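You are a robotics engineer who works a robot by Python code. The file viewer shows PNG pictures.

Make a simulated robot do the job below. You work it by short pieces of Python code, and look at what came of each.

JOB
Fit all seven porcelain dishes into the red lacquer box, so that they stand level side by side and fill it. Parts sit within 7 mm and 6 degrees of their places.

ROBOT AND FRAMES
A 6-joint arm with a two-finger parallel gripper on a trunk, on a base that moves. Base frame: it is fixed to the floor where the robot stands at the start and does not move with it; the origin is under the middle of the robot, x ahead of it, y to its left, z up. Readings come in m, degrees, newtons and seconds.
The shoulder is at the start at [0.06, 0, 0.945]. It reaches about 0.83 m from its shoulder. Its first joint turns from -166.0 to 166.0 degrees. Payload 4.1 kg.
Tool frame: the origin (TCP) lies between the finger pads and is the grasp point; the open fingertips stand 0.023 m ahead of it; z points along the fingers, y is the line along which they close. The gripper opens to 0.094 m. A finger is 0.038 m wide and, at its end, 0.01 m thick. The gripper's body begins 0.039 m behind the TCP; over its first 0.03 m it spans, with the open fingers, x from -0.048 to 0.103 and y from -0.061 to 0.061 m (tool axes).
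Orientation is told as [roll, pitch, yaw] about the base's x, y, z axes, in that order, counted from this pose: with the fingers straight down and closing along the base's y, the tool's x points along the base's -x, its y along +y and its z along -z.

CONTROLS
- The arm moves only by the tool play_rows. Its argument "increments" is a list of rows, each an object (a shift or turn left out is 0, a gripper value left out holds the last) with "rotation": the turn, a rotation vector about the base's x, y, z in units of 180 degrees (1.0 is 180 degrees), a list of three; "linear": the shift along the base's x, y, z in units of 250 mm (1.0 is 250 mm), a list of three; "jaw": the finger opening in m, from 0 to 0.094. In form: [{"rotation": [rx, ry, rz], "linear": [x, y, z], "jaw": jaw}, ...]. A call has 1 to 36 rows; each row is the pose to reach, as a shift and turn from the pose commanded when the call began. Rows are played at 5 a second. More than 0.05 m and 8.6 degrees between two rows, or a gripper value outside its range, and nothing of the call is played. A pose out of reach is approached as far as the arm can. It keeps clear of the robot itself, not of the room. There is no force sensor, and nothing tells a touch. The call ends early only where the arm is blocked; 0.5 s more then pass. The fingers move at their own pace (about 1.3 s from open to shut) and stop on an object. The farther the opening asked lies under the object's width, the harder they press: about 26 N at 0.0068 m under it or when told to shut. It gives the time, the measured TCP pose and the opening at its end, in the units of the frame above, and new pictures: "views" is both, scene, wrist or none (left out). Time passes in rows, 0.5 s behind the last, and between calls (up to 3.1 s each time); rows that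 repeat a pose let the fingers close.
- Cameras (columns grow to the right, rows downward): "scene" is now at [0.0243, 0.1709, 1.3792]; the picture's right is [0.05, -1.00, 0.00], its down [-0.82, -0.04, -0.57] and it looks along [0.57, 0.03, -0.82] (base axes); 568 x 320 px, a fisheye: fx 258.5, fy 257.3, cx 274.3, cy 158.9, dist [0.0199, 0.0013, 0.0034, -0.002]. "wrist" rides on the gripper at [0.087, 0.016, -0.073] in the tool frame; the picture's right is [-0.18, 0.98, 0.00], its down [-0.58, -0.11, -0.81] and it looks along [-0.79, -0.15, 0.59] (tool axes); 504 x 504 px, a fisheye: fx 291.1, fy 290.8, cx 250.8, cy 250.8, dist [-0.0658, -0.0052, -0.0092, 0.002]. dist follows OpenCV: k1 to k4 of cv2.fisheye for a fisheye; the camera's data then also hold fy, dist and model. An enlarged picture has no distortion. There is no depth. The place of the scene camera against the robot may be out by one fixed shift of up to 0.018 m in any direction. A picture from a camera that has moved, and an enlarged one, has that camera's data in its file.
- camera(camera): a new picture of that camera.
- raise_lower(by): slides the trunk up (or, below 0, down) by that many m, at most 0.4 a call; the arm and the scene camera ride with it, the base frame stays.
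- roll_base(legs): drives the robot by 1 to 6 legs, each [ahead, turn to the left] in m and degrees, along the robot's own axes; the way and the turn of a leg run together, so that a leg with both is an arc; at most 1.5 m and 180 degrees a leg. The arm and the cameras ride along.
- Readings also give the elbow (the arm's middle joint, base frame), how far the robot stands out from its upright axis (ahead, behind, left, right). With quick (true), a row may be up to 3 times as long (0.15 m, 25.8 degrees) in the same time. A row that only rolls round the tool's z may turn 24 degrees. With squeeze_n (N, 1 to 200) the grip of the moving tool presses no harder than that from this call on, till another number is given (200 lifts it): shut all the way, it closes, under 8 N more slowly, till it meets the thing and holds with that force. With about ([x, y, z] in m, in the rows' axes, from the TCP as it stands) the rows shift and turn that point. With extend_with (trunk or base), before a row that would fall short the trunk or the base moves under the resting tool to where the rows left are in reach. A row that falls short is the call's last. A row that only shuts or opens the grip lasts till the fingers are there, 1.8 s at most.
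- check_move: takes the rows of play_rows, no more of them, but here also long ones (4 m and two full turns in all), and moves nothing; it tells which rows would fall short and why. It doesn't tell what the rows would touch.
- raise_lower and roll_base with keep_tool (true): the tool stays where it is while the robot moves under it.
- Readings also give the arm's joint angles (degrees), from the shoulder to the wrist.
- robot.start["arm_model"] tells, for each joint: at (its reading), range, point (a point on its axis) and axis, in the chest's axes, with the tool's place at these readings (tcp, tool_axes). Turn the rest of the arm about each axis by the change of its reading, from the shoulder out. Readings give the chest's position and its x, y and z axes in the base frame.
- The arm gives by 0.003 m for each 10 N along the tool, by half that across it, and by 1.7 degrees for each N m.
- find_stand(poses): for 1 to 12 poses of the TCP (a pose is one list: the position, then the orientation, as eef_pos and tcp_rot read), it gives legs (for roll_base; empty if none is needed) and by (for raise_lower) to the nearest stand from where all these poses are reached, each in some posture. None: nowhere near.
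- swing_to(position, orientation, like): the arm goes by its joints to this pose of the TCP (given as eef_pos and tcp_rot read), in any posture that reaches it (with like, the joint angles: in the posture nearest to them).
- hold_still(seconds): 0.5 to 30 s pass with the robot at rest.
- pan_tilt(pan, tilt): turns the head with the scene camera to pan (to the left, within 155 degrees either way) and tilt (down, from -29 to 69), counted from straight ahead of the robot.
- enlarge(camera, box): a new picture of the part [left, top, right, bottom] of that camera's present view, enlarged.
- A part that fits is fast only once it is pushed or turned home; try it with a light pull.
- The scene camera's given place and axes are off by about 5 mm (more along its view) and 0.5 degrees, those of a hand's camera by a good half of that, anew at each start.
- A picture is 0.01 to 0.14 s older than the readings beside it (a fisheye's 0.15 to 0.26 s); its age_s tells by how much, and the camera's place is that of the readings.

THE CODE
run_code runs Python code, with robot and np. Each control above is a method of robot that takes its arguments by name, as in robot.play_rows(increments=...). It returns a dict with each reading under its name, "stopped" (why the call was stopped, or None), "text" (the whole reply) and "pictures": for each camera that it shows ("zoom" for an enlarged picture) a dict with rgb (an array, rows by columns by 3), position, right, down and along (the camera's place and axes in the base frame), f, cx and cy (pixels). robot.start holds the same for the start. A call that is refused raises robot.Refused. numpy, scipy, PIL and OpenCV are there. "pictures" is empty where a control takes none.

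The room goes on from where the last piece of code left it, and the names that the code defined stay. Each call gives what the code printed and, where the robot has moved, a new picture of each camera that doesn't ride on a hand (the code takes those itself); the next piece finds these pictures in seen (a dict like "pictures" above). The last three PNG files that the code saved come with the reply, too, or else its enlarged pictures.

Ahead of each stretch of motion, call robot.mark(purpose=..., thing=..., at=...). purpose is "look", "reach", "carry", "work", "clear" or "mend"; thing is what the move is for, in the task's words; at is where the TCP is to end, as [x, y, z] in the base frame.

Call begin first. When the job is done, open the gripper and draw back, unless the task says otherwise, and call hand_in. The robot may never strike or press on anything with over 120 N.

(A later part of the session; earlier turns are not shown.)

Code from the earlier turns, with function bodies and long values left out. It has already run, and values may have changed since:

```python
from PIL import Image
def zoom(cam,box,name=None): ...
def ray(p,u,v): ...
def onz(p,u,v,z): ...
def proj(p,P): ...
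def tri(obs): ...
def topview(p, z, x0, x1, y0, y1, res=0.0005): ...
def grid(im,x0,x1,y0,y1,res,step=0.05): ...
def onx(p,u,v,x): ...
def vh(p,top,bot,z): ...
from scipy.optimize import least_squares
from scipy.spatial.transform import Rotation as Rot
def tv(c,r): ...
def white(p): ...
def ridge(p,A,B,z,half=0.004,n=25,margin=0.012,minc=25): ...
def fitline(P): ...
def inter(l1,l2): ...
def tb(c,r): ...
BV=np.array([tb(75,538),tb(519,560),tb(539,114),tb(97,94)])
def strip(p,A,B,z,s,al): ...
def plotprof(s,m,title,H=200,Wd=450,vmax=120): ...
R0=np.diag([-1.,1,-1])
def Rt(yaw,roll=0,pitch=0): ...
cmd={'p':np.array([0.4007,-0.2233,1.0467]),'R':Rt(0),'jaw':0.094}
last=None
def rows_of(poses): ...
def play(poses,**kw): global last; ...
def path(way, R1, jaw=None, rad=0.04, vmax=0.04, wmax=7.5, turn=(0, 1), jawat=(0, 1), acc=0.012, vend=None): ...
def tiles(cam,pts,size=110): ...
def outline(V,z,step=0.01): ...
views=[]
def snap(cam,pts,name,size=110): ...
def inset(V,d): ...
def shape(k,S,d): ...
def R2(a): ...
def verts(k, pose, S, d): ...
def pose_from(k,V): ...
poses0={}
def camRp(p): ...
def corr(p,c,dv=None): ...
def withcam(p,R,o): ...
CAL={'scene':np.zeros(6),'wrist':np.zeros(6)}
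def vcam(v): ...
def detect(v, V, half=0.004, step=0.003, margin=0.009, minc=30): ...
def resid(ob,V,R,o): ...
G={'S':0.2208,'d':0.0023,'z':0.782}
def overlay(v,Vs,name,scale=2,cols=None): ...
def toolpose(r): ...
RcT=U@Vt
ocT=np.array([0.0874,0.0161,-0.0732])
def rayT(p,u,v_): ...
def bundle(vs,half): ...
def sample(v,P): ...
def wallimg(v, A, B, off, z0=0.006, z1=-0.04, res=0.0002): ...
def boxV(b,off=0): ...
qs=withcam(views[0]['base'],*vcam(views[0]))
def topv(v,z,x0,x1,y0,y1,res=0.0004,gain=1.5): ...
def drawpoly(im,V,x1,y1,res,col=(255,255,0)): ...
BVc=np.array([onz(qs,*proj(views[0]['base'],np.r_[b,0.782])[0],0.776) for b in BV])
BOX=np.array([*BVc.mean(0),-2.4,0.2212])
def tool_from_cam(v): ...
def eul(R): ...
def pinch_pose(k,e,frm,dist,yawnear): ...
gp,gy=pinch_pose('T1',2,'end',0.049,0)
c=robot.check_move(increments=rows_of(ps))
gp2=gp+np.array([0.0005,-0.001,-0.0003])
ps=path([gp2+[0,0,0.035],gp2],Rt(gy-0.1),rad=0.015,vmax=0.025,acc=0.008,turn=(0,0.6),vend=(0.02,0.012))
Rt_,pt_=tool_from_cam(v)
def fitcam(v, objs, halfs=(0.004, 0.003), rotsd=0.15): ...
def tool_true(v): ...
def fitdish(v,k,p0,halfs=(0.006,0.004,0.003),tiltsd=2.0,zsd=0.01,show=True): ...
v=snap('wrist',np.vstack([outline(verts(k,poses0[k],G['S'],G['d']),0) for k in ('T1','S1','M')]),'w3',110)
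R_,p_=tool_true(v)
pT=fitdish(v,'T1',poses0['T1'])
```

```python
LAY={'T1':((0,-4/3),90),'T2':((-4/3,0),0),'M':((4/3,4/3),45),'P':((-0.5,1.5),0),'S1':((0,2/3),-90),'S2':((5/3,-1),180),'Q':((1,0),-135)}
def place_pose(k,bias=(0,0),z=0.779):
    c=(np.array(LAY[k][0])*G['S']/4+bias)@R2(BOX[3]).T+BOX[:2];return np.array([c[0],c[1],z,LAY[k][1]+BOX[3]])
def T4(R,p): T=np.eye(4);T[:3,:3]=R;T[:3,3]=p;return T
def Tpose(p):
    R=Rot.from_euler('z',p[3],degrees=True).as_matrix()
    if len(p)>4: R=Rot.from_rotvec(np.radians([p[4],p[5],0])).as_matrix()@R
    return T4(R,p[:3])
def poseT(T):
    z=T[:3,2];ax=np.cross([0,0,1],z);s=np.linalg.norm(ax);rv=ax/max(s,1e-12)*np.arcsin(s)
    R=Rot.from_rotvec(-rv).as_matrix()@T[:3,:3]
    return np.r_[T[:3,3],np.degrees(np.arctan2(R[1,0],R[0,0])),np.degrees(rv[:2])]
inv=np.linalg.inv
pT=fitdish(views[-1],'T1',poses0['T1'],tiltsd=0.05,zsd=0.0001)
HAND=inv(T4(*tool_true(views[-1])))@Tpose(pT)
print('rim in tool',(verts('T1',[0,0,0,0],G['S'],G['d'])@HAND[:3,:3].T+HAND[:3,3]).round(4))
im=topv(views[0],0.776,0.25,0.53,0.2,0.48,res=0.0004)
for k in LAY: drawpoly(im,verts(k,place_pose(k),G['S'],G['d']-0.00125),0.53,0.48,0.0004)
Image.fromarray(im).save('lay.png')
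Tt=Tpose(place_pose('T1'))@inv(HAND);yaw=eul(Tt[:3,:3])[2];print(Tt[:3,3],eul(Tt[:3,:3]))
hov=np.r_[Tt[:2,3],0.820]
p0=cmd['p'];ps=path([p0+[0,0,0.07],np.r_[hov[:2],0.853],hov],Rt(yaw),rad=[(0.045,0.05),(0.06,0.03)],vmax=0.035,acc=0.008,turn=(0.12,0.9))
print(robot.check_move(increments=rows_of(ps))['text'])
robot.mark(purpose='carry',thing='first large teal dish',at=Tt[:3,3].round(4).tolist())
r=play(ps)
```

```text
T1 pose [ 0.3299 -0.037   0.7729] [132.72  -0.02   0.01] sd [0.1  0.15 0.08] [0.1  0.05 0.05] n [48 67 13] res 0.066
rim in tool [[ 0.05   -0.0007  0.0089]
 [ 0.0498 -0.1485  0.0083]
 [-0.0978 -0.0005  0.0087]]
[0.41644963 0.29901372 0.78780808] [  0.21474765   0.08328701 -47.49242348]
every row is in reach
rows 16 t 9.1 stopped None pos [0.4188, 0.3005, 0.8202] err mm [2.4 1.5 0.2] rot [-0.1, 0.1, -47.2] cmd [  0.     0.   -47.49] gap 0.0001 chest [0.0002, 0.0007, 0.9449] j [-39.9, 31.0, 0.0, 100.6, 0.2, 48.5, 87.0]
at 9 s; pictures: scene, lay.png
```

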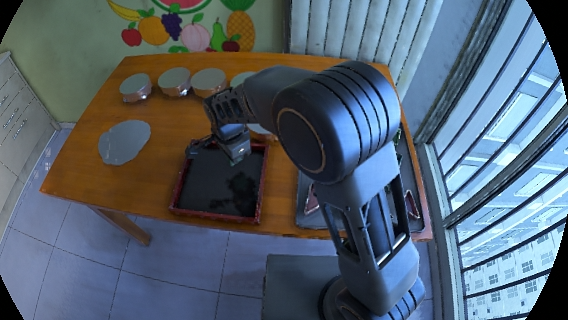

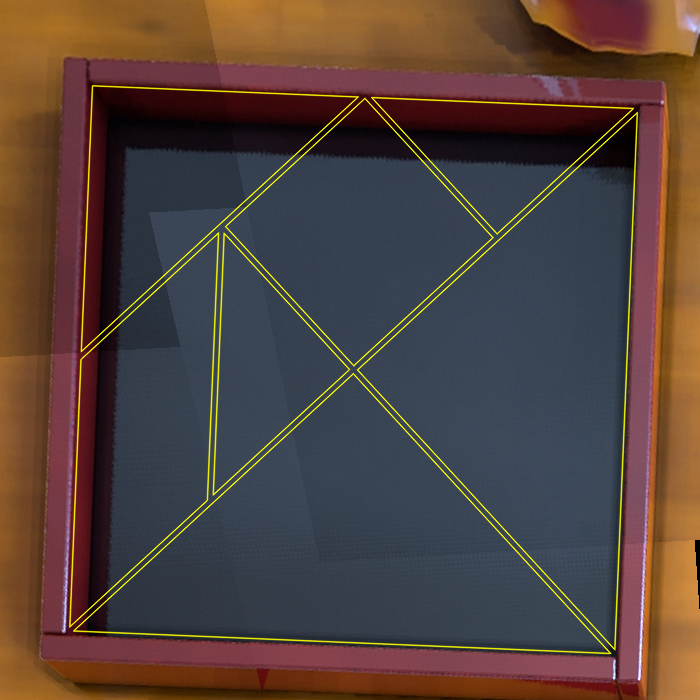

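```python
def heldpose(v): return poseT(T4(*tool_true(v))@HAND)
Rg=Rt(yaw);pts=np.vstack([outline(boxV(BOX,0.005),0),outline(verts('T1',poseT(T4(cmd['R'],cmd['p'])@HAND),G['S'],G['d']),0)])
v=snap('wrist',pts,'w4',100);v['on']=[]
R_,p_=tool_true(v);print('cam-cmd',((p_-cmd['p'])*1000).round(1),eul(R_).round(2))
overlay(v,[verts('T1',heldpose(v),G['S'],G['d']),boxV(BOX),boxV(BOX,0.01)],'ov',cols=[(255,0,0),(255,255,0),(255,255,0)])
im=topv(v,0.776,0.25,0.53,0.2,0.48,res=0.0003);drawpoly(im,boxV(BOX),0.53,0.48,0.0003);Image.fromarray(im).save('tv.png')
```

```text
w4 wrist tiles 10
cam-cmd [3.2 1.2 0.2] [ -0.03   0.2  -47.19]
at 9 s; pictures: ov.png, tv.png
```

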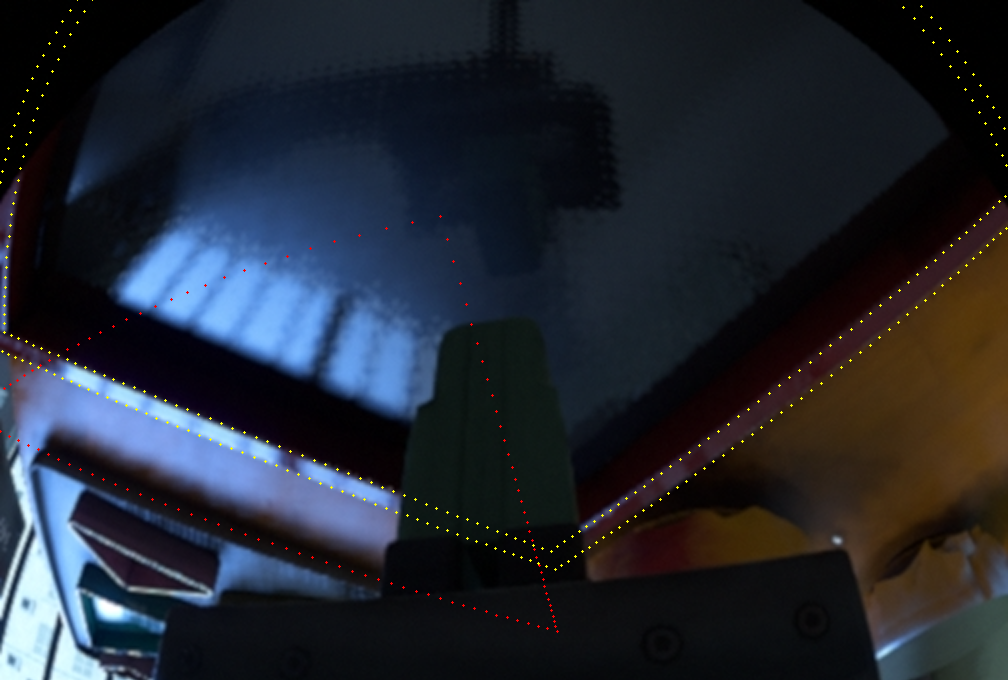

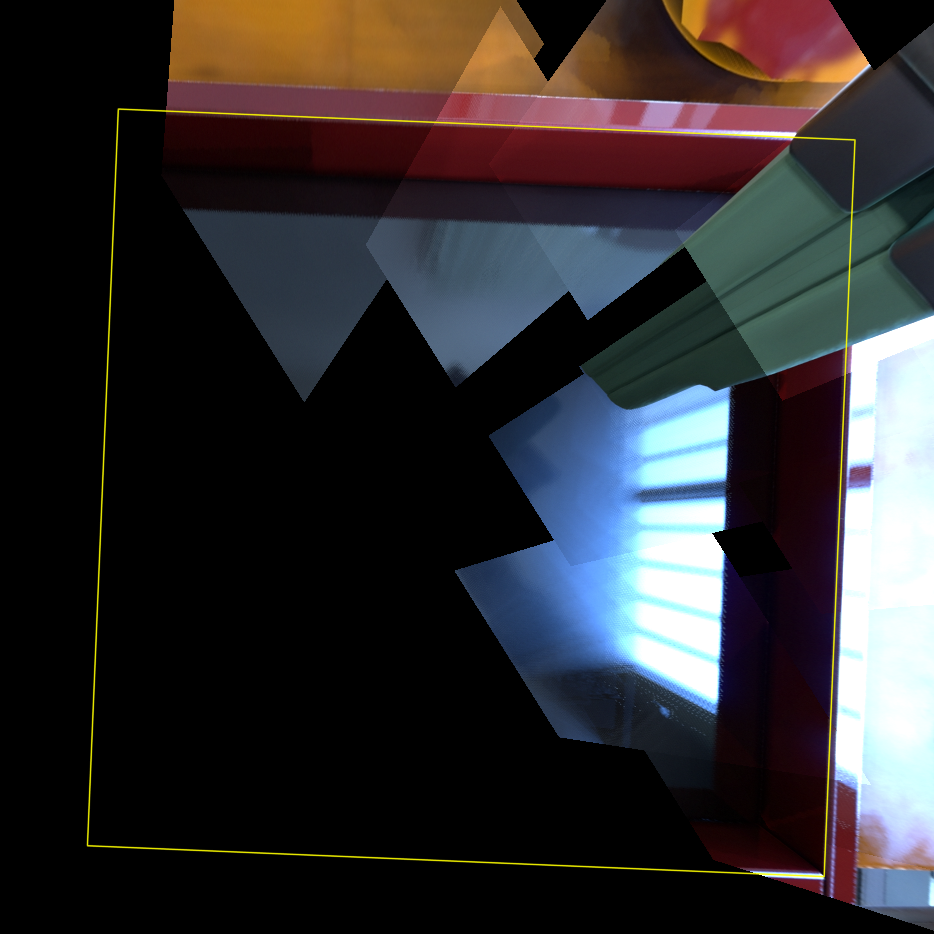

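```python
a=zoom('wrist',[10,230,120,340],'a')
b=zoom('scene',[290,130,430,240],'b')
print(last['text'])
```

```text
time: 9.1
eef_pos: [0.4188, 0.3005, 0.8202]
tcp_rot: [-0.1, 0.1, -47.2]
finger_gap: 0.0001
joint angles: [-39.9, 31.0, 0.0, 100.6, 0.2, 48.5, 87.0]
elbow: [0.2075, 0.1228, 1.1942]
joints allow a turn about the tool's z of: [80.0, -260.0]
trunk travel left (down, up): [-0.375, 0.215]
robot x, y, heading: [-0.0004, -0.0004, -0.1]
stands out: [0.476, 0.255, 0.404, 0.268]
chest position: [0.0002, 0.0007, 0.9449]
chest axes: [[1.0, 0.0, 0.0], [0.0, 1.0, -0.0001], [0.0, 0.0001, 1.0]]
head pan, tilt: [3.0, 55.0]
at 9 s; pictures: a.png, b.png
```

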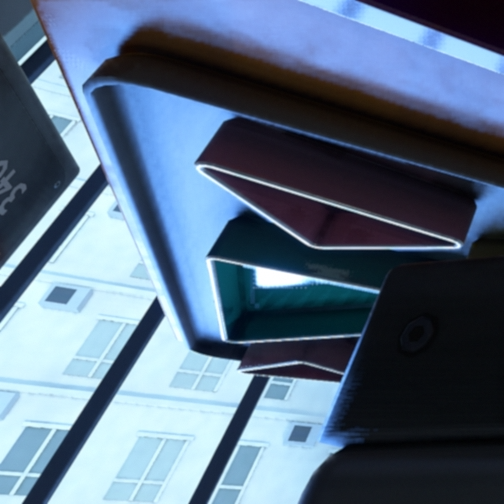

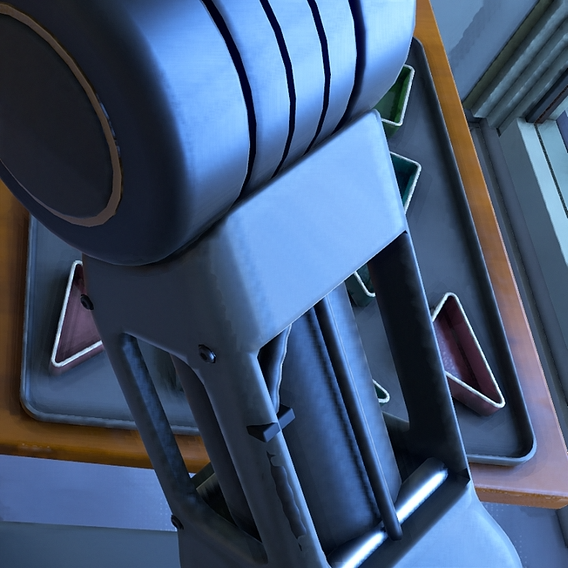

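```python
trayp=np.vstack([outline(verts(k,poses0[k],G['S'],G['d']),0) for k in ('T1','S1','S2')])
b_,t_=tiles('wrist',trayp,70);views[-1]['tiles']+=t_
v=views[-1];print(v['name'])
fitcam(v,{k:poses0[k] for k in ('S1','S2')},halfs=(0.012,0.008,0.005))
overlay(v,[verts(k,poses0[k],G['S'],G['d']) for k in ('T1','S1','S2')],'ov')
vs=snap('scene',trayp,'s1',60)
im1=topv(vs,G['z'],0.24,0.45,-0.22,0.13);im2=topv(v,G['z'],0.24,0.45,-0.22,0.13)
for im in (im1,im2):
    for k in ('T1','S1','S2'): drawpoly(im,verts(k,poses0[k],G['S'],G['d']),0.45,0.13,0.0004,(255,0,0))
Image.fromarray(np.vstack([im1,im2])).save('tv.png')
```

```text
w4
dv [-0.22  1.07 -0.3 ] [-0.12 -0.02  0.05] {'S1': (63, 0.043), 'S2': (27, 0.058)}
s1 scene tiles 4
at 9 s; pictures: ov.png, tv.png
```

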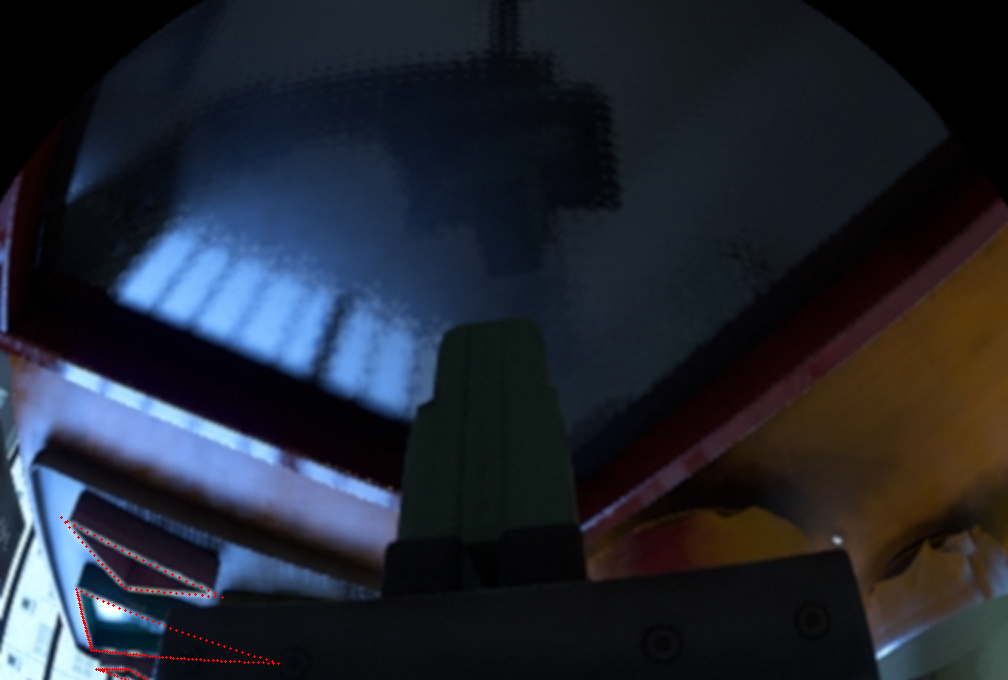

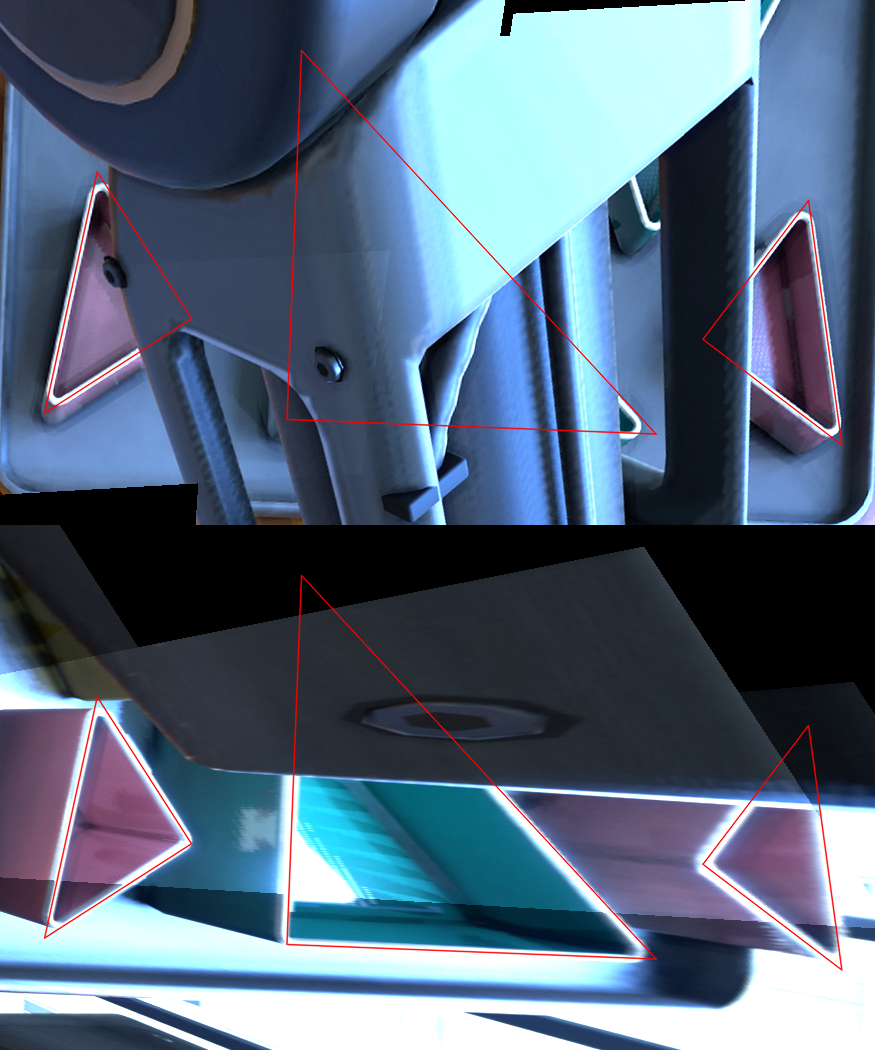

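```python
v=[x for x in views if x['name']=='w4'][0]
p=fitdish(v,'T1',poses0['T1'],halfs=(0.008,0.005),tiltsd=0.02,zsd=0.00005)
for k in ('S1','S2'): fitdish(v,k,poses0[k],halfs=(0.008,0.005),tiltsd=0.02,zsd=0.00005);print(poses0[k])
print(poses0['T1'],pT)
# corner seen by the scene camera, before and now
ims=[topv(x,G['z'],0.262,0.302,-0.145,-0.105,res=0.0001,gain=1) for x in (views[0],vs)]
for im in ims: drawpoly(im,verts('T1',poses0['T1'],G['S'],G['d']),0.302,-0.105,0.0001,(255,0,0))
Image.fromarray(np.hstack(ims)).save('a.png')
v3=[x for x in views if x['name']=='w3'][0]
print([t['box'] for t in v3['tiles']])
def rect(v,c,size,f):
    # virtual pinhole picture aimed at point c, upright
    R,o=vcam(v);a=(c-o)/np.linalg.norm(c-o);rr=np.cross(a,[0,0,1.]);rr/=np.linalg.norm(rr);dd=np.cross(a,rr)
    u=(np.arange(size)-size/2)/f;P=o+0.1*(a+u[None,:,None]*rr+u[:,None,None]*dd)
    return np.clip(np.nan_to_num(sample(v,P.reshape(-1,3))).reshape(size,size,3)*1.5,0,255).astype(np.uint8)
Image.fromarray(rect(v3,np.array([0.315,0.013,0.772]),800,1600)).save('b.png')
```

```text
T1 pose [ 0.3301 -0.0352  0.7728] [132.19   0.     0.  ] sd [0.1  0.38 0.05] [0.12 0.02 0.02] n [60 44 14] res 0.085
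S1 pose [0.33   0.0861 0.7728] [-101.96    0.     -0.  ] sd [0.26 0.2  0.05] [0.38 0.02 0.02] n [28 43 28] res 0.053
[   0.3298047     0.08620123    0.77284163 -102.31090782]
S2 pose [ 0.3188 -0.1837  0.7728] [98.95 -0.   -0.  ] sd [0.42 0.58 0.05] [0.95 0.02 0.02] n [25  1 12] res 0.039
[ 0.31896422 -0.18404163  0.77284163 97.75064996]
[  0.32998133  -0.036067     0.77284163 132.73999171] [  0.32992835  -0.03703585   0.77290317 132.71691622  -0.02313853   0.00608892]
[[285, 216, 395, 326], [177, 216, 287, 326], [0, 137, 110, 247], [334, 157, 444, 267], [374, 88, 484, 198], [147, 88, 257, 198], [59, 177, 169, 287], [157, 177, 267, 287], [29, 39, 139, 149]]
at 9 s; pictures: a.png, b.png
```

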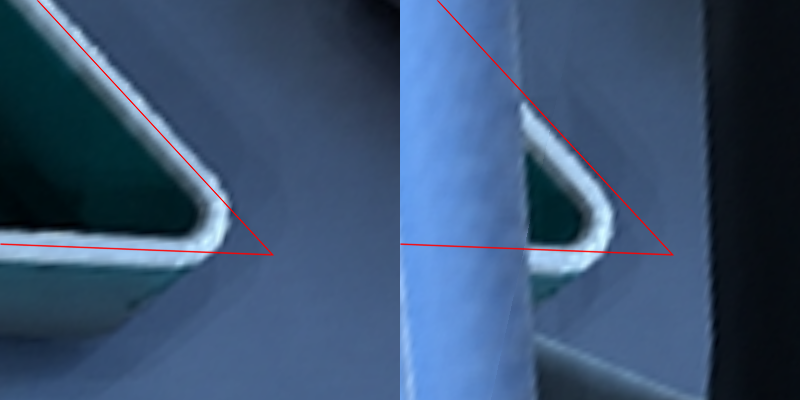

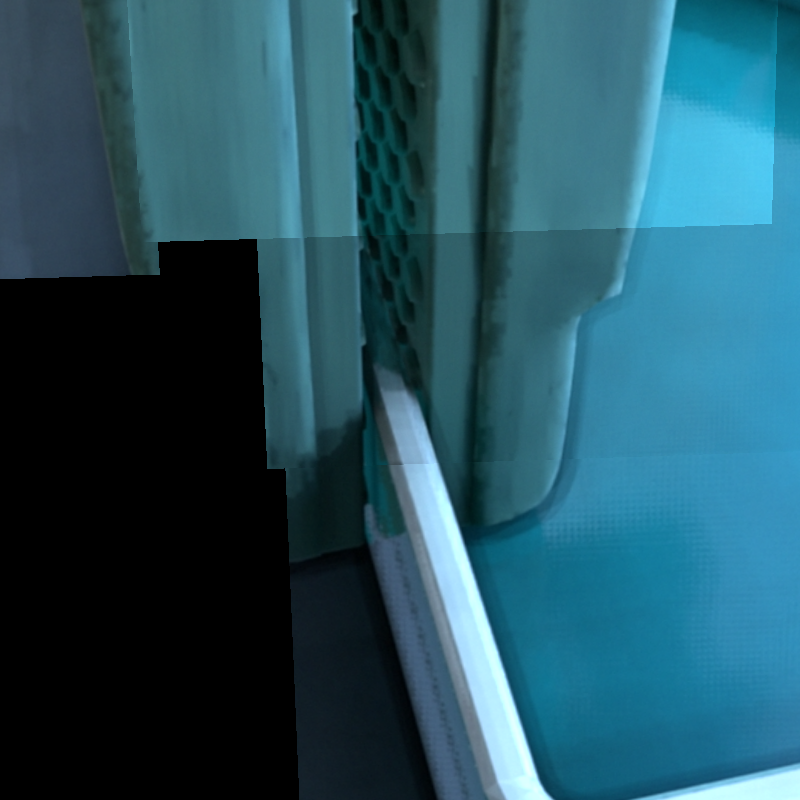

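```python
BEV=0.001;WT=0.010
def boxline(b,e,side,o,wt=WT):
    # visible border of the top of wall e: side 0 inner, 1 outer
    V=boxV(b,wt*side);A=V[e];B=V[(e+1)%4];t=(B-A)/np.linalg.norm(B-A);nr=np.cross(t,[0,0,1.])*(1 if side else -1)  # away from the wall's top
    tan=((A-o)@nr)/(o-A)[2]
    sh=-nr*BEV if tan>1 else np.array([0,0,-BEV])
    return A+sh,B+sh,t,nr
def boxdetect(v,b,half=0.003,only=None):
    R,o=vcam(v);out=[];s=np.arange(half+0.001,-half-0.001,-0.0001)
    for e in range(4):
        for side in (0,1):
            if only and (e,side) not in only: continue
            A,B,t,nr=boxline(b,e,side,o);L=np.linalg.norm(B-A);al=np.arange(0.015,L-0.015,0.006)
            P=A+(al[:,None,None]+np.linspace(-0.002,0.002,5)[None,:,None])[...,None]*t+s[None,None,:,None]*nr
            C=sample(v,P.reshape(-1,3)).reshape(len(al),5,len(s),3).mean(1)
            for a,c in zip(al,C):
                if np.isnan(c).any(): continue
                c0=c[:10].mean(0);c1=c[-10:].mean(0);D=np.linalg.norm(c1-c0)
                if D<14 or np.linalg.norm(c[:10]-c0,axis=1).max()>0.25*D: continue
                if not(c1[0]>c1[1]*1.08 and c1[2]>c1[1]*1.02): continue
                dist=np.linalg.norm(c-c0,axis=1);i=np.argmax(dist>0.5*D)
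                th=0.5*max(D,dist[i:i+10].max());i=np.argmax(dist>th)
                if i<8: continue
                ss=s[i-1]+(s[i]-s[i-1])*(th-dist[i-1])/(dist[i]-dist[i-1]);d=R.T@(A+a*t+ss*nr-o)
                out.append(np.r_[e,side,d/np.linalg.norm(d),a,ss])
    return np.array(out).reshape(-1,7)
def boxres(v,ob,b,dv=None,wt=WT):
    R,o=corr(v['base'],CAL[v['cam']],v.get('dv') if dv is None else dv);r=np.zeros(len(ob))
    for e in range(4):
        for side in (0,1):
            k=(ob[:,0]==e)&(ob[:,1]==side)
            if k.any():
                A,B,t,nr=boxline(b,e,side,o,wt);n=np.cross(t,ob[k,2:5]@R.T);n/=np.linalg.norm(n,axis=1)[:,None];r[k]=n@(A-o)
    return r
VW={x['name']:x for x in views}
bv=[VW['s0'],VW['w1'],VW['w4']]
for it in range(2):
    obs=[boxdetect(x,BOX) for x in bv]
    def f(x):
        r=np.concatenate([boxres(bv[0],obs[0],x[:5],None,x[5]),boxres(bv[1],obs[1],x[:5],None,x[5]),boxres(bv[2],obs[2],x[:5],x[6:],x[5])])/0.0003
        return np.r_[np.sign(r)*np.sqrt(np.log1p(r*r))*0.5,(x[6:]-dv4)/np.array([0.0007]*3+[0.1]*3)]
    if it==0: dv4=VW['w4']['dv'].copy()
    so=least_squares(f,np.r_[BOX,0.01,dv4],x_scale=[1e-3]*3+[.1,1e-3,1e-3]+[1e-3]*3+[.1]*3);BOX=so.x[:5];VW['w4']['dv']=so.x[6:]
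    print(so.x.round(5),np.sqrt(np.diag(inv(so.jac.T@so.jac))).round(5))
for x,ob in zip(bv,obs):
    r=boxres(x,ob,BOX,None,so.x[5])
    print(x['name'],{(e,s_):(int(k.sum()),float(np.round(1000*np.median(r[k]),2))) for e in range(4) for s_ in (0,1) for k in [(ob[:,0]==e)&(ob[:,1]==s_)] if k.any()})
v=VW['w4'];VB=boxV(BOX)
Image.fromarray(np.vstack([wallimg(v,VB[2],VB[3],0),wallimg(VW['s0'],VB[2],VB[3],0),wallimg(v,VB[1],VB[2],0),wallimg(VW['s0'],VB[3],VB[0],0)])).save('a.png')
```

```text
[ 0.38237  0.33905  0.7766  -2.25685  0.22147  0.01016  0.00001  0.00074  0.00043 -0.14053 -0.02734  0.03544] [0.00011 0.0001  0.00015 0.04594 0.00013 0.00009 0.0005  0.00059 0.00043 0.07925 0.08598 0.08562]
[ 0.38236  0.33908  0.77661 -2.26392  0.22148  0.01016 -0.       0.00071  0.00045 -0.14047 -0.02505  0.03445] [0.00011 0.00011 0.00015 0.04655 0.00012 0.00009 0.0005  0.00059 0.00043 0.07915 0.0856  0.0856 ]
s0 {(0, 0): (32, -0.09), (0, 1): (36, -0.03), (1, 0): (32, 0.04), (1, 1): (36, 1.49), (2, 0): (32, 0.1), (2, 1): (36, -0.19), (3, 0): (32, 0.08), (3, 1): (36, 0.78)}
w1 {(1, 0): (31, -0.13), (1, 1): (28, 0.11), (2, 0): (3, 0.28), (2, 1): (5, -0.42)}
w4 {(1, 0): (2, 1.75), (1, 1): (5, -0.28), (2, 0): (31, 0.04), (2, 1): (32, -0.02)}
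at 9 s; pictures: a.png
```

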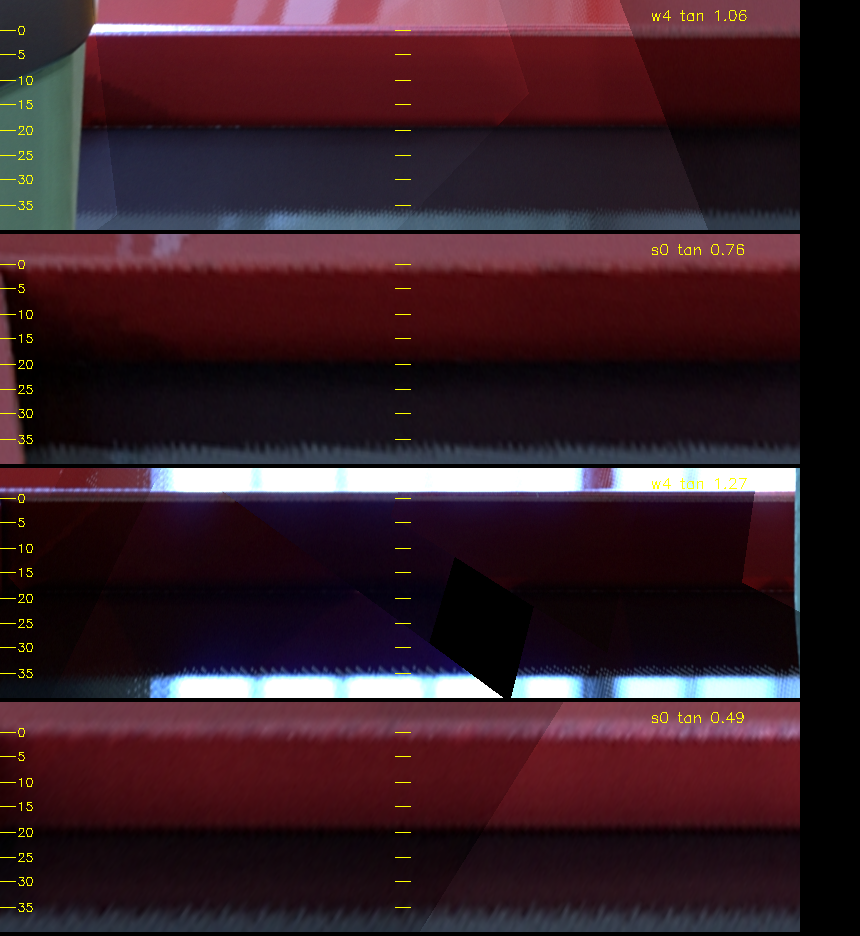

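```python
def rows_of(poses):
    rows=[];j0=cmd['jaw']
    for p,R,j in poses:
        row={'linear':((p-cmd['p'])/0.25).tolist(),'rotation':(Rot.from_matrix(R@cmd['R'].T).as_rotvec()/np.pi).tolist()}
        if abs(j-j0)>1e-9: row['jaw']=float(j);j0=j
        rows.append(row)
    return rows
def withjaw(ps,j,i0=0): return [(p,R,(j if i>=i0 else cmd['jaw'])) for i,(p,R,_) in enumerate(ps)]
poses0['T1']=np.array([0.3301,-0.0346,G['z'],132.3])
TIN=G['d']+0.00125
def spread_pose(k,yawnear,pose=None,z=None):
    p=poses0[k] if pose is None else pose;yaw=p[3]-90;off=0
    if k[0] in 'TMS':
        V=shape(k,G['S'],TIN);off=(V[1,0]+V[0,0]-0.0185)/2
    if k[0]=='P': yaw=p[3]
    per=90 if k=='Q' else 180
    yaw=(yaw-yawnear+per/2)%per-per/2+yawnear
    c=p[:2]+R2(p[3])@[off,0];return np.array([c[0],c[1],p[2]+0.009]),yaw
gp,gy=spread_pose('T1',40);print(gp,gy)
p0=cmd['p'];hov=np.r_[gp[:2]-[0.0005,0.0005],0.822]
ps=withjaw(path([(p0+hov)/2+[0,0,0.05],hov+[0,0,0.02],hov],Rt(gy),rad=[(0.15,0.08),(0.08,0.02)],turn=(0,0.95),wmax=8.2),0.045)
print(robot.check_move(increments=rows_of(ps))['text'])
robot.mark(purpose='mend',thing='first large teal dish',at=gp.round(4).tolist())
r=play(ps)
def dishV(k,p=None,d=None): return verts(k,poses0[k] if p is None else p,G['S'],G['d'] if d is None else d)
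v=snap('wrist',np.vstack([outline(dishV(k),0) for k in poses0]),'w5',110)
others={k:poses0[k] for k in poses0 if k!='T1'}
fitcam(v,others,halfs=(0.006,0.004,0.003))
R_,p_=tool_true(v);print('true-cmd',((p_-cmd['p'])*1000).round(1),eul(R_).round(2))
pT=fitdish(v,'T1',poses0['T1'],tiltsd=0.02,zsd=0.00005)
overlay(v,[dishV('T1',pT)]+[dishV(k) for k in others],'ov')
```

```text
[ 0.32446723 -0.02840966  0.78184163] 42.30000000000001
every row is in reach
rows 16 t 12.7 stopped None pos [0.323, -0.0276, 0.823] err mm [-1.   1.3  1. ] rot [-0.1, -0.1, 42.1] cmd [ 0.   0.  42.3] gap 0.045 chest [0.0002, 0.0006, 0.9449] j [6.2, 1.3, 0.0, 144.1, 0.3, 34.4, -48.6]
w5 wrist tiles 14
dv [0.59 0.25 0.76] [0.11 0.09 0.12] {'T2': (152, 0.024), 'M': (49, 0.043), 'S1': (36, 0.04), 'S2': (34, 0.061), 'Q': (72, 0.065)}
true-cmd [-0.1  1.4  1.1] [ 0.16 -0.21 42.31]
T1 pose [ 0.3301 -0.0349  0.7729] [132.15   0.     0.  ] sd [0.07 0.08 0.05] [0.05 0.02 0.02] n [66 62 55] res 0.034
at 13 s; pictures: scene, ov.png
```

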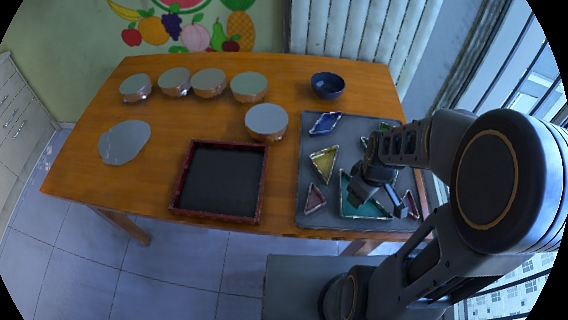

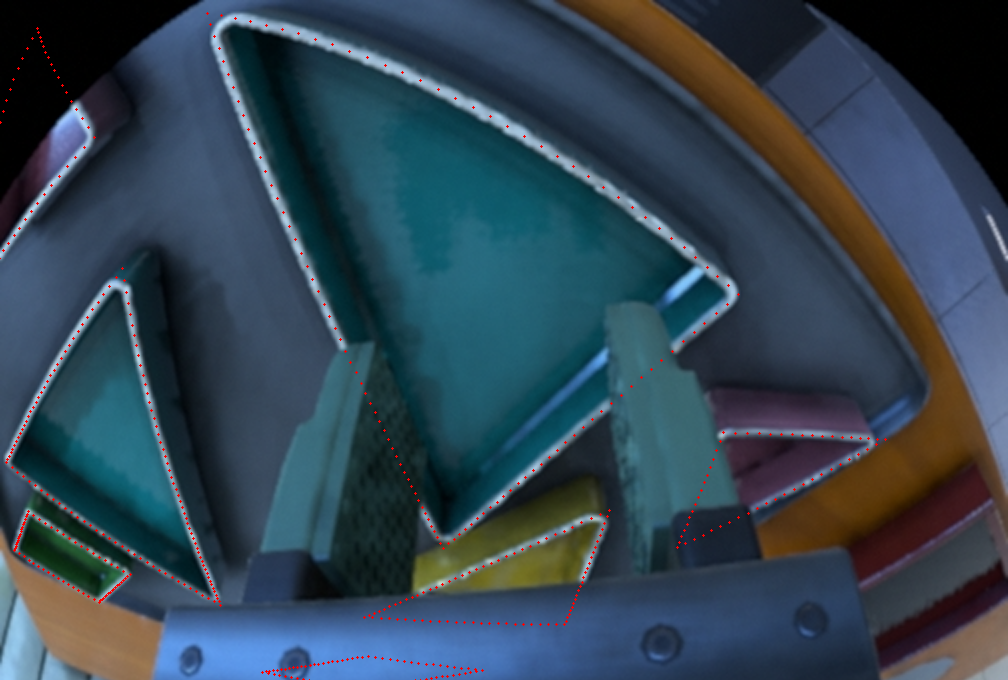

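```python
poses0['T1']=pT[:4].copy();poses0['T1'][2]=G['z']
gp,gy=spread_pose('T1',40);g2=gp-np.array([0.0002,0.0011,0.0])
ps=path([g2],Rt(gy),vmax=0.016,acc=0.007)
robot.mark(purpose='reach',thing='first large teal dish',at=gp.round(4).tolist())
r=play(ps+[(ps[-1][0],ps[-1][1],0.075)]*3)
v=snap('wrist',np.vstack([outline(dishV(k),0) for k in ('T1','T2','S1','M')]),'w6',110)
fitcam(v,others,halfs=(0.006,0.004,0.003))
R_,p_=tool_true(v);print('true-cmd',((p_-cmd['p'])*1000).round(1),eul(R_).round(2))
pT=fitdish(v,'T1',poses0['T1'],tiltsd=0.1,zsd=0.0002)
HAND=inv(T4(*tool_true(v)))@Tpose(pT)
print('inner wall in tool',(verts('T1',[0,0,0,0],G['S'],TIN)@HAND[:3,:3].T+HAND[:3,3]).round(4))
overlay(v,[dishV('T1',pT)]+[dishV(k) for k in others],'ov')
```

```text
rows 8 t 19.2 stopped None pos [0.3241, -0.0298, 0.7808] err mm [-0.1 -0.  -1. ] rot [-0.1, -0.1, 42.1] cmd [ 0.    0.   42.15] gap 0.0652 chest [0.0002, 0.0006, 0.9449] j [6.5, 9.6, 0.0, 144.8, 0.3, 25.5, -48.9]
w6 wrist tiles 11
dv [ 0.51 -0.77 -1.9 ] [ 0.02 -0.04 -0.03] {'T2': (119, 0.023), 'S1': (20, 0.056), 'S2': (18, 0.012), 'Q': (57, 0.101)}
true-cmd [ 0.3 -0.2 -1.6] [ 0.07 -0.09 42.21]
T1 pose [ 0.3316 -0.036   0.7729] [131.31   0.01  -0.  ] sd [0.11 0.14 0.11] [0.1  0.1  0.09] n [56 52 24] res 0.027
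inner wall in tool [[-0.0021  0.0591  0.0074]
 [ 0.1009 -0.0407  0.0071]
 [-0.102  -0.0439  0.0074]]
at 22 s; pictures: scene, ov.png
```

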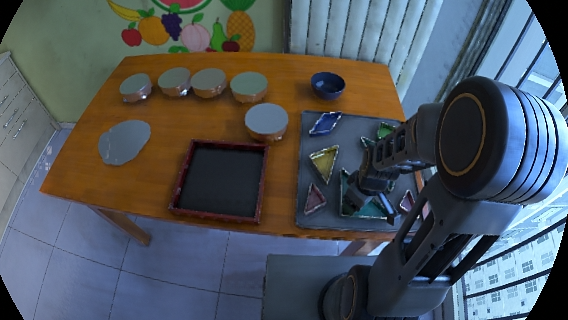

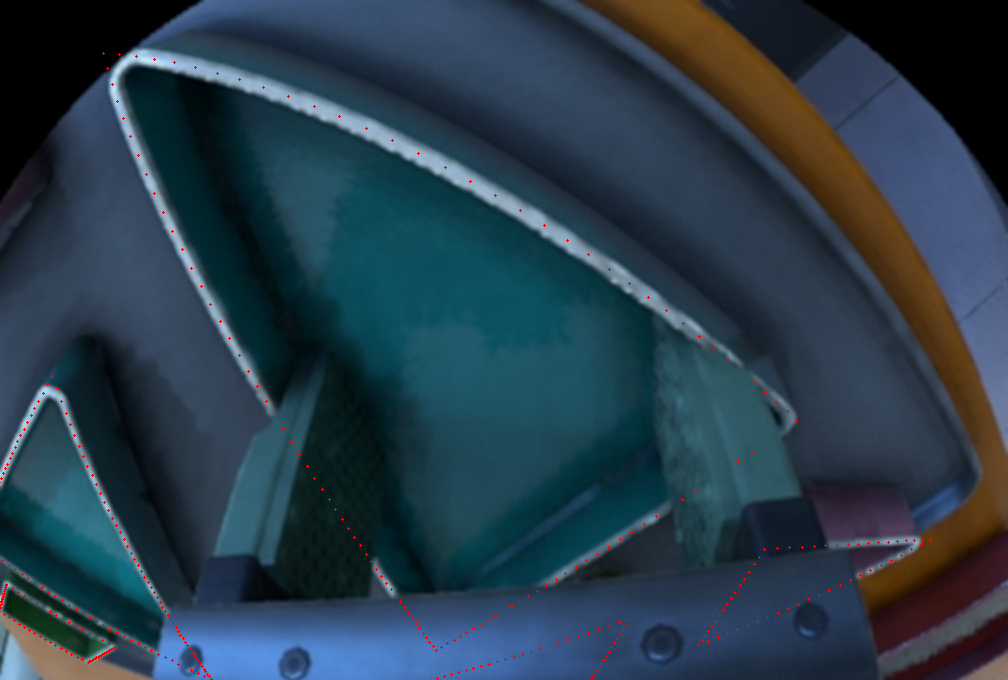

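```python
robot.mark(purpose='carry',thing='first large teal dish',at=[0.380,0.274,0.788])
r=play(path([cmd['p']+[0,0,0.025]],cmd['R'],vmax=0.014,acc=0.006))
def heldpts(k): return outline(dishV(k,poseT(T4(cmd['R'],cmd['p'])@HAND)),0)
v=snap('wrist',np.vstack([heldpts('T1')]+[outline(dishV(k),0) for k in ('T2','S1')]),'w7',110)
fitcam(v,others,halfs=(0.006,0.004,0.003))
R_,p_=tool_true(v);print('true-cmd',((p_-cmd['p'])*1000).round(1),eul(R_).round(2))
hp=heldpose(v);print('expected',hp.round(4))
p=fitdish(v,'T1',hp,tiltsd=1,zsd=0.002)
overlay(v,[dishV('T1',hp)]+[dishV(k) for k in others],'ov')
```

```text
rows 5 t 23.3 stopped None pos [0.3242, -0.0288, 0.8057] err mm [-0.   1.  -1.1] rot [-0.1, -0.1, 42.1] cmd [ 0.    0.   42.15] gap 0.0653 chest [0.0002, 0.0006, 0.9449] j [6.5, 4.6, 0.0, 144.5, 0.2, 30.7, -48.9]
w7 wrist tiles 11
dv [ 0.19 -0.25 -1.1 ] [ 0.04 -0.04  0.07] {'T2': (129, 0.041), 'M': (7, 0.186), 'S1': (23, 0.058), 'S2': (29, 0.07), 'Q': (64, 0.077)}
true-cmd [-0.4 -0.3 -2.7] [ 0.06 -0.19 42.25]
expected [  0.3309  -0.0362   0.7969 131.3462   0.0609  -0.0887]
T1 pose [ 0.3309 -0.0363  0.7969] [131.36   0.05  -0.06] sd [0.15 0.79 0.24] [0.37 0.96 0.35] n [48 51 21] res 0.021
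at 26 s; pictures: scene, ov.png
```

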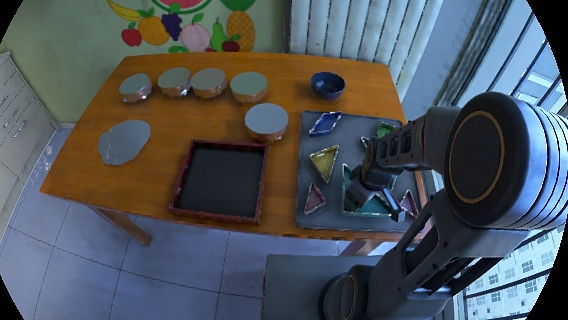

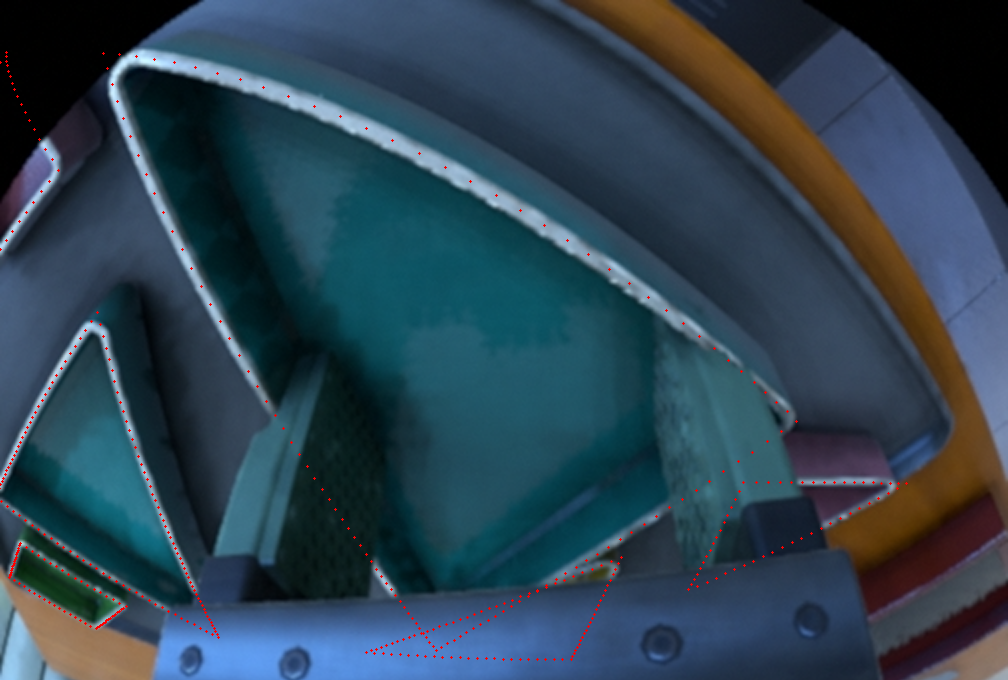

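```python
def carry(k,err,bias=(0,0),zh=0.8145,ztop=0.842,up=None):
    Tt=Tpose(place_pose(k,bias))@inv(HAND);yaw=eul(Tt[:3,:3])[2];print('target',Tt[:3,3].round(4),eul(Tt[:3,:3]).round(2))
    hov=np.r_[Tt[:2,3]-np.array(err[:2]),zh];p0=cmd['p'];rise=ztop-p0[2]
    ps=path([np.r_[p0[:2],ztop],np.r_[hov[:2],ztop],hov],Rt(yaw),rad=[(min(rise,0.033),0.06),(0.07,ztop-zh)],vmax=0.038,acc=0.009,turn=(min(0.03,max(rise-0.03,0))/0.4,0.95))
    c=robot.check_move(increments=rows_of(ps))['text'];assert c.startswith('every'),c
    robot.mark(purpose='carry',thing=NAME[k],at=Tt[:3,3].round(4).tolist())
    return play(ps)
NAME={'T1':'first large teal dish','T2':'second large teal dish','M':'yellow dish','P':'blue dish','S1':'first small pink dish','S2':'second small pink dish','Q':'green square dish'}
r=carry('T1',(0.0022,0.0012))
v=snap('wrist',np.vstack([heldpts('T1'),outline(boxV(BOX,0.005),0)]),'w8',100)
R_,p_=tool_true(v);print('cam-cmd',((p_-cmd['p'])*1000).round(1),eul(R_).round(2))
hp=heldpose(v);print('expected',hp.round(4));p=fitdish(v,'T1',hp,tiltsd=0.3,zsd=0.001)
overlay(v,[dishV('T1',hp),boxV(BOX),boxV(BOX,0.01)],'ov',cols=[(255,0,0),(255,255,0),(255,255,0)])
im=topv(v,BOX[2],0.25,0.53,0.2,0.48,res=0.0003);drawpoly(im,boxV(BOX),0.53,0.48,0.0003);Image.fromarray(im).save('tv.png')
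```

```text
target [0.3786 0.2749 0.7863] [ 0.07 -0.09 -1.36]
rows 14 t 31.1 stopped None pos [0.377, 0.2749, 0.8138] err mm [ 0.6  1.2 -0.7] rot [-0.2, 0.3, -1.5] cmd [ 0.    0.   -1.36] gap 0.0655 chest [0.0003, 0.0008, 0.9449] j [-40.9, 24.9, 0.0, 112.3, -0.1, 43.1, 42.5]
w8 wrist tiles 10
cam-cmd [ 0.5  1.2 -0.5] [-0.22  0.27 -1.43]
expected [ 0.3777  0.2657  0.8067 87.6714 -0.2833  0.3604]
T1 pose [0.3778 0.2653 0.8067] [88.   -0.29  0.34] sd [0.28 0.19 0.21] [0.16 0.28 0.24] n [58 21 24] res 0.059
at 33 s; pictures: scene, ov.png, tv.png
```

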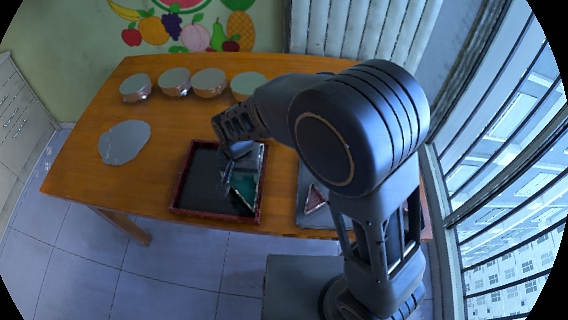

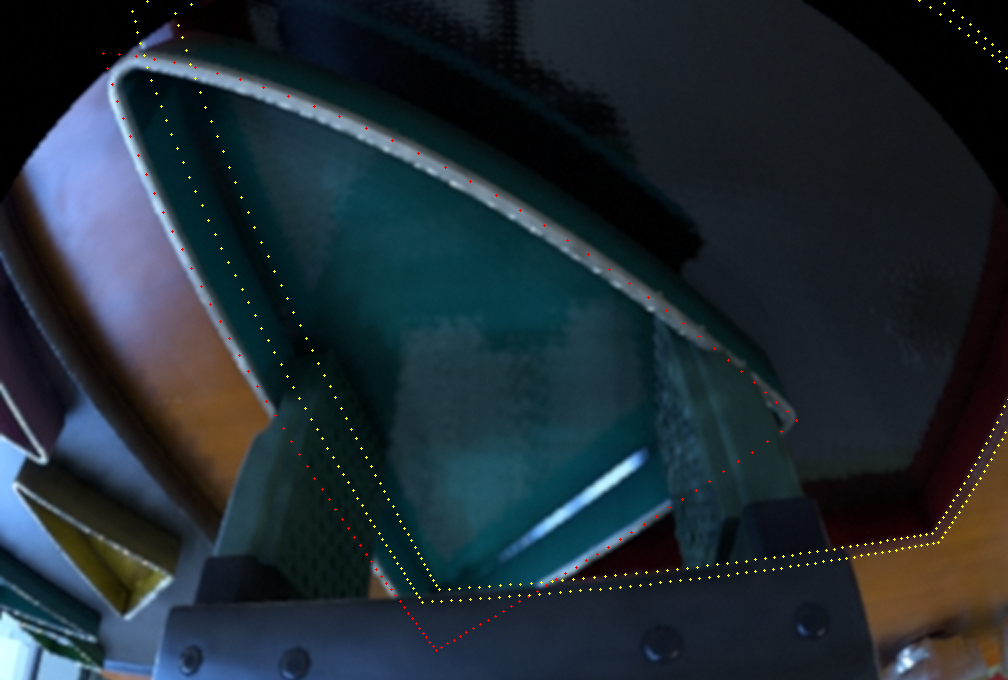

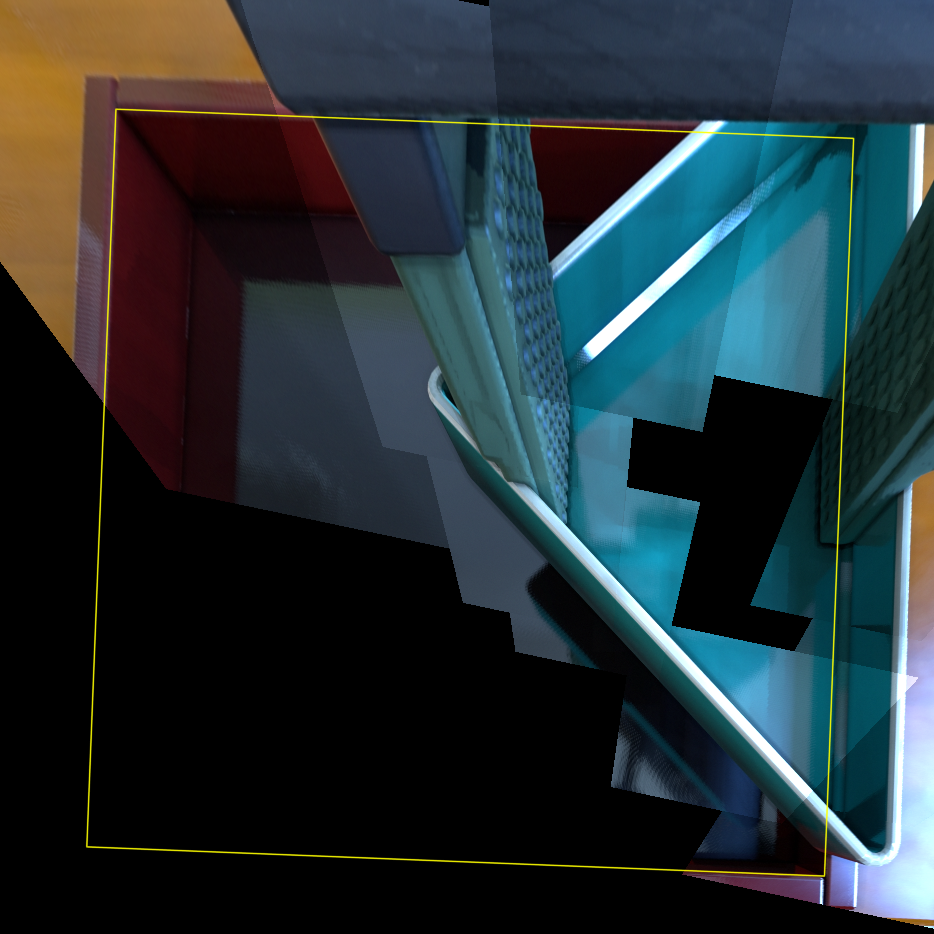

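```python
def rob(r,s): r=r/s;return np.sign(r)*np.sqrt(np.log1p(r*r))*0.5
def joint(vw,vs,k,known,usebox=True,iters=(0.004,0.003),inhand=(0.0005,0.0003,0.5,0.2)):
    # unknown: wrist view offset, scene view offset, held dish pose
    vw['dv']=vw.get('dv',np.zeros(6));vs['dv']=vs.get('dv',VW['s0']['dv'].copy());p=heldpose(vw) if k else np.zeros(6)
    for h in iters:
        O=[]
        for v_ in (vw,vs):
            ob={kk:detect(v_,dishV(kk,pp),half=h) for kk,pp in known.items()};ob={kk:o for kk,o in ob.items() if len(o)>=6}
            O.append((ob,boxdetect(v_,BOX,half=0.0025) if usebox else np.zeros((0,7)),detect(v_,dishV(k,p),half=h,step=0.002) if k else np.zeros((0,5))))
        def f(x,rep=False):
            out=[]
            for v_,dv,(ob,bo,ho) in zip((vw,vs),(x[:6],x[6:12]),O):
                R,o=corr(v_['base'],CAL[v_['cam']],dv)
                out+=[np.concatenate([[]]+[resid(ob[kk],dishV(kk,known[kk]),R,o) for kk in ob]),boxres(v_,bo,BOX,dv,0.01016),resid(ho,dishV(k,x[12:]),R,o) if k else np.zeros(0)]
            if rep: return out
            r=[rob(a,s_) for a,s_ in zip(out,(.0003,.0004,.00025)*2)]
            r+=[x[:6]/np.array([0.001]*3+[0.12]*3),x[6:12]/np.array([0.0004]*3+[0.05]*3)]
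            if k:
                tmp={'base':vw['base'],'dv':x[:6]};e=x[12:]-heldpose(tmp);e[3]=(e[3]+180)%360-180
                r.append(e/np.array([inhand[0],inhand[0],inhand[1],inhand[2],inhand[3],inhand[3]]))
            else: r.append(x[12:])
            return np.concatenate(r)
        so=least_squares(f,np.r_[vw['dv'],vs['dv'],p],x_scale=([1e-3]*3+[.1]*3)*3);vw['dv']=so.x[:6];vs['dv']=so.x[6:12];p=so.x[12:]
    sd=np.sqrt(np.diag(inv(so.jac.T@so.jac)))
    print('n/res',[(len(a),float(np.round(1000*np.median(np.abs(a)),2)) if len(a) else 0) for a in f(so.x,True)],[list(o[0]) for o in O])
    print('dvw',(vw['dv'][:3]*1000).round(2),vw['dv'][3:].round(2),'dvs',(vs['dv'][:3]*1000).round(2),vs['dv'][3:].round(2))
    R_,p_=tool_true(vw);print('tool true-cmd',((p_-cmd['p'])*1000).round(1),eul(R_).round(2),'sd',(sd[:3]*1000).round(2))
    if k: print(k,p[:3].round(4),p[3:].round(2),'sd',(sd[12:15]*1000).round(2),sd[15:].round(2),'slip',((p-heldpose(vw))[:3]*1000).round(2),(p-heldpose(vw))[3:].round(2))
    return p
def outer(k,p,rc=0.0035):
    # outer outline with rounded corners
    V=verts(k,p[:4],G['S'],G['d']-0.00125+rc)[:,:2];a=np.radians(np.arange(0,360,7.5));P=(V[:,None]+rc*np.c_[np.cos(a),np.sin(a)][None]).reshape(-1,2)
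    from scipy.spatial import ConvexHull
    return P[ConvexHull(P).vertices]
def sep(A,B):
    best=-1
    for X,Y in ((A,B),(B,A)):
        E=np.roll(X,-1,0)-X;N=np.c_[E[:,1],-E[:,0]];N/=np.linalg.norm(N,axis=1)[:,None]
        best=max(best,((N@Y.T).min(1)-(N*X).sum(1)).max())
    return best
placed={}
def gaps(k,p,others=None):
    O=outer(k,p);Lc=(O-BOX[:2])@R2(BOX[3]);h=BOX[4]/2
    g={'near':Lc[:,0].min()+h,'far':h-Lc[:,0].max(),'right':Lc[:,1].min()+h,'left':h-Lc[:,1].max()}
    for kk,pp in (placed if others is None else others).items():
        if kk!=k: g[kk]=sep(O,outer(kk,pp))
    return {a:float(round(b*1000,2)) for a,b in g.items() if b<0.009}
tray={k:poses0[k] for k in poses0 if k!='T1'}
vw=views[-1];vs=snap('scene',np.vstack([heldpts('T1'),outline(boxV(BOX,0.005),0)]),'s8',70)
p=joint(vw,vs,'T1',tray)
print('now',gaps('T1',p),'nominal',place_pose('T1').round(4),gaps('T1',place_pose('T1')))
im=topv(vs,p[2],0.24,0.52,0.2,0.38,res=0.0003);drawpoly(im,dishV('T1',p),0.52,0.38,0.0003,(255,0,0));Image.fromarray(im).save('tv.png')
```

```text
s8 scene tiles 4
n/res [(0, 0), (33, 0.13), (101, 0.06), (0, 0), (181, 0.14), (151, 0.08)] [[], []]
dvw [-0.31 -0.41 -0.44] [ 0.06  0.03 -0.02] dvs [ 0.15  0.06 -0.22] [-0.02 -0.01  0.02]
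tool true-cmd [ 0.2  0.9 -1.1] [-0.17  0.3  -1.45] sd [0.32 0.29 0.48]
T1 [0.3775 0.2649 0.8062] [87.88 -0.24  0.42] sd [0.29 0.19 0.46] [0.06 0.19 0.15] slip [ 0.12 -0.36  0.01] [ 0.23 -0.01  0.03]
now {'near': 6.32, 'right': 0.61} nominal [ 0.3795  0.2657  0.779  87.7361] {'near': 8.19, 'far': 8.19, 'right': 1.65}
at 36 s; pictures: tv.png
```

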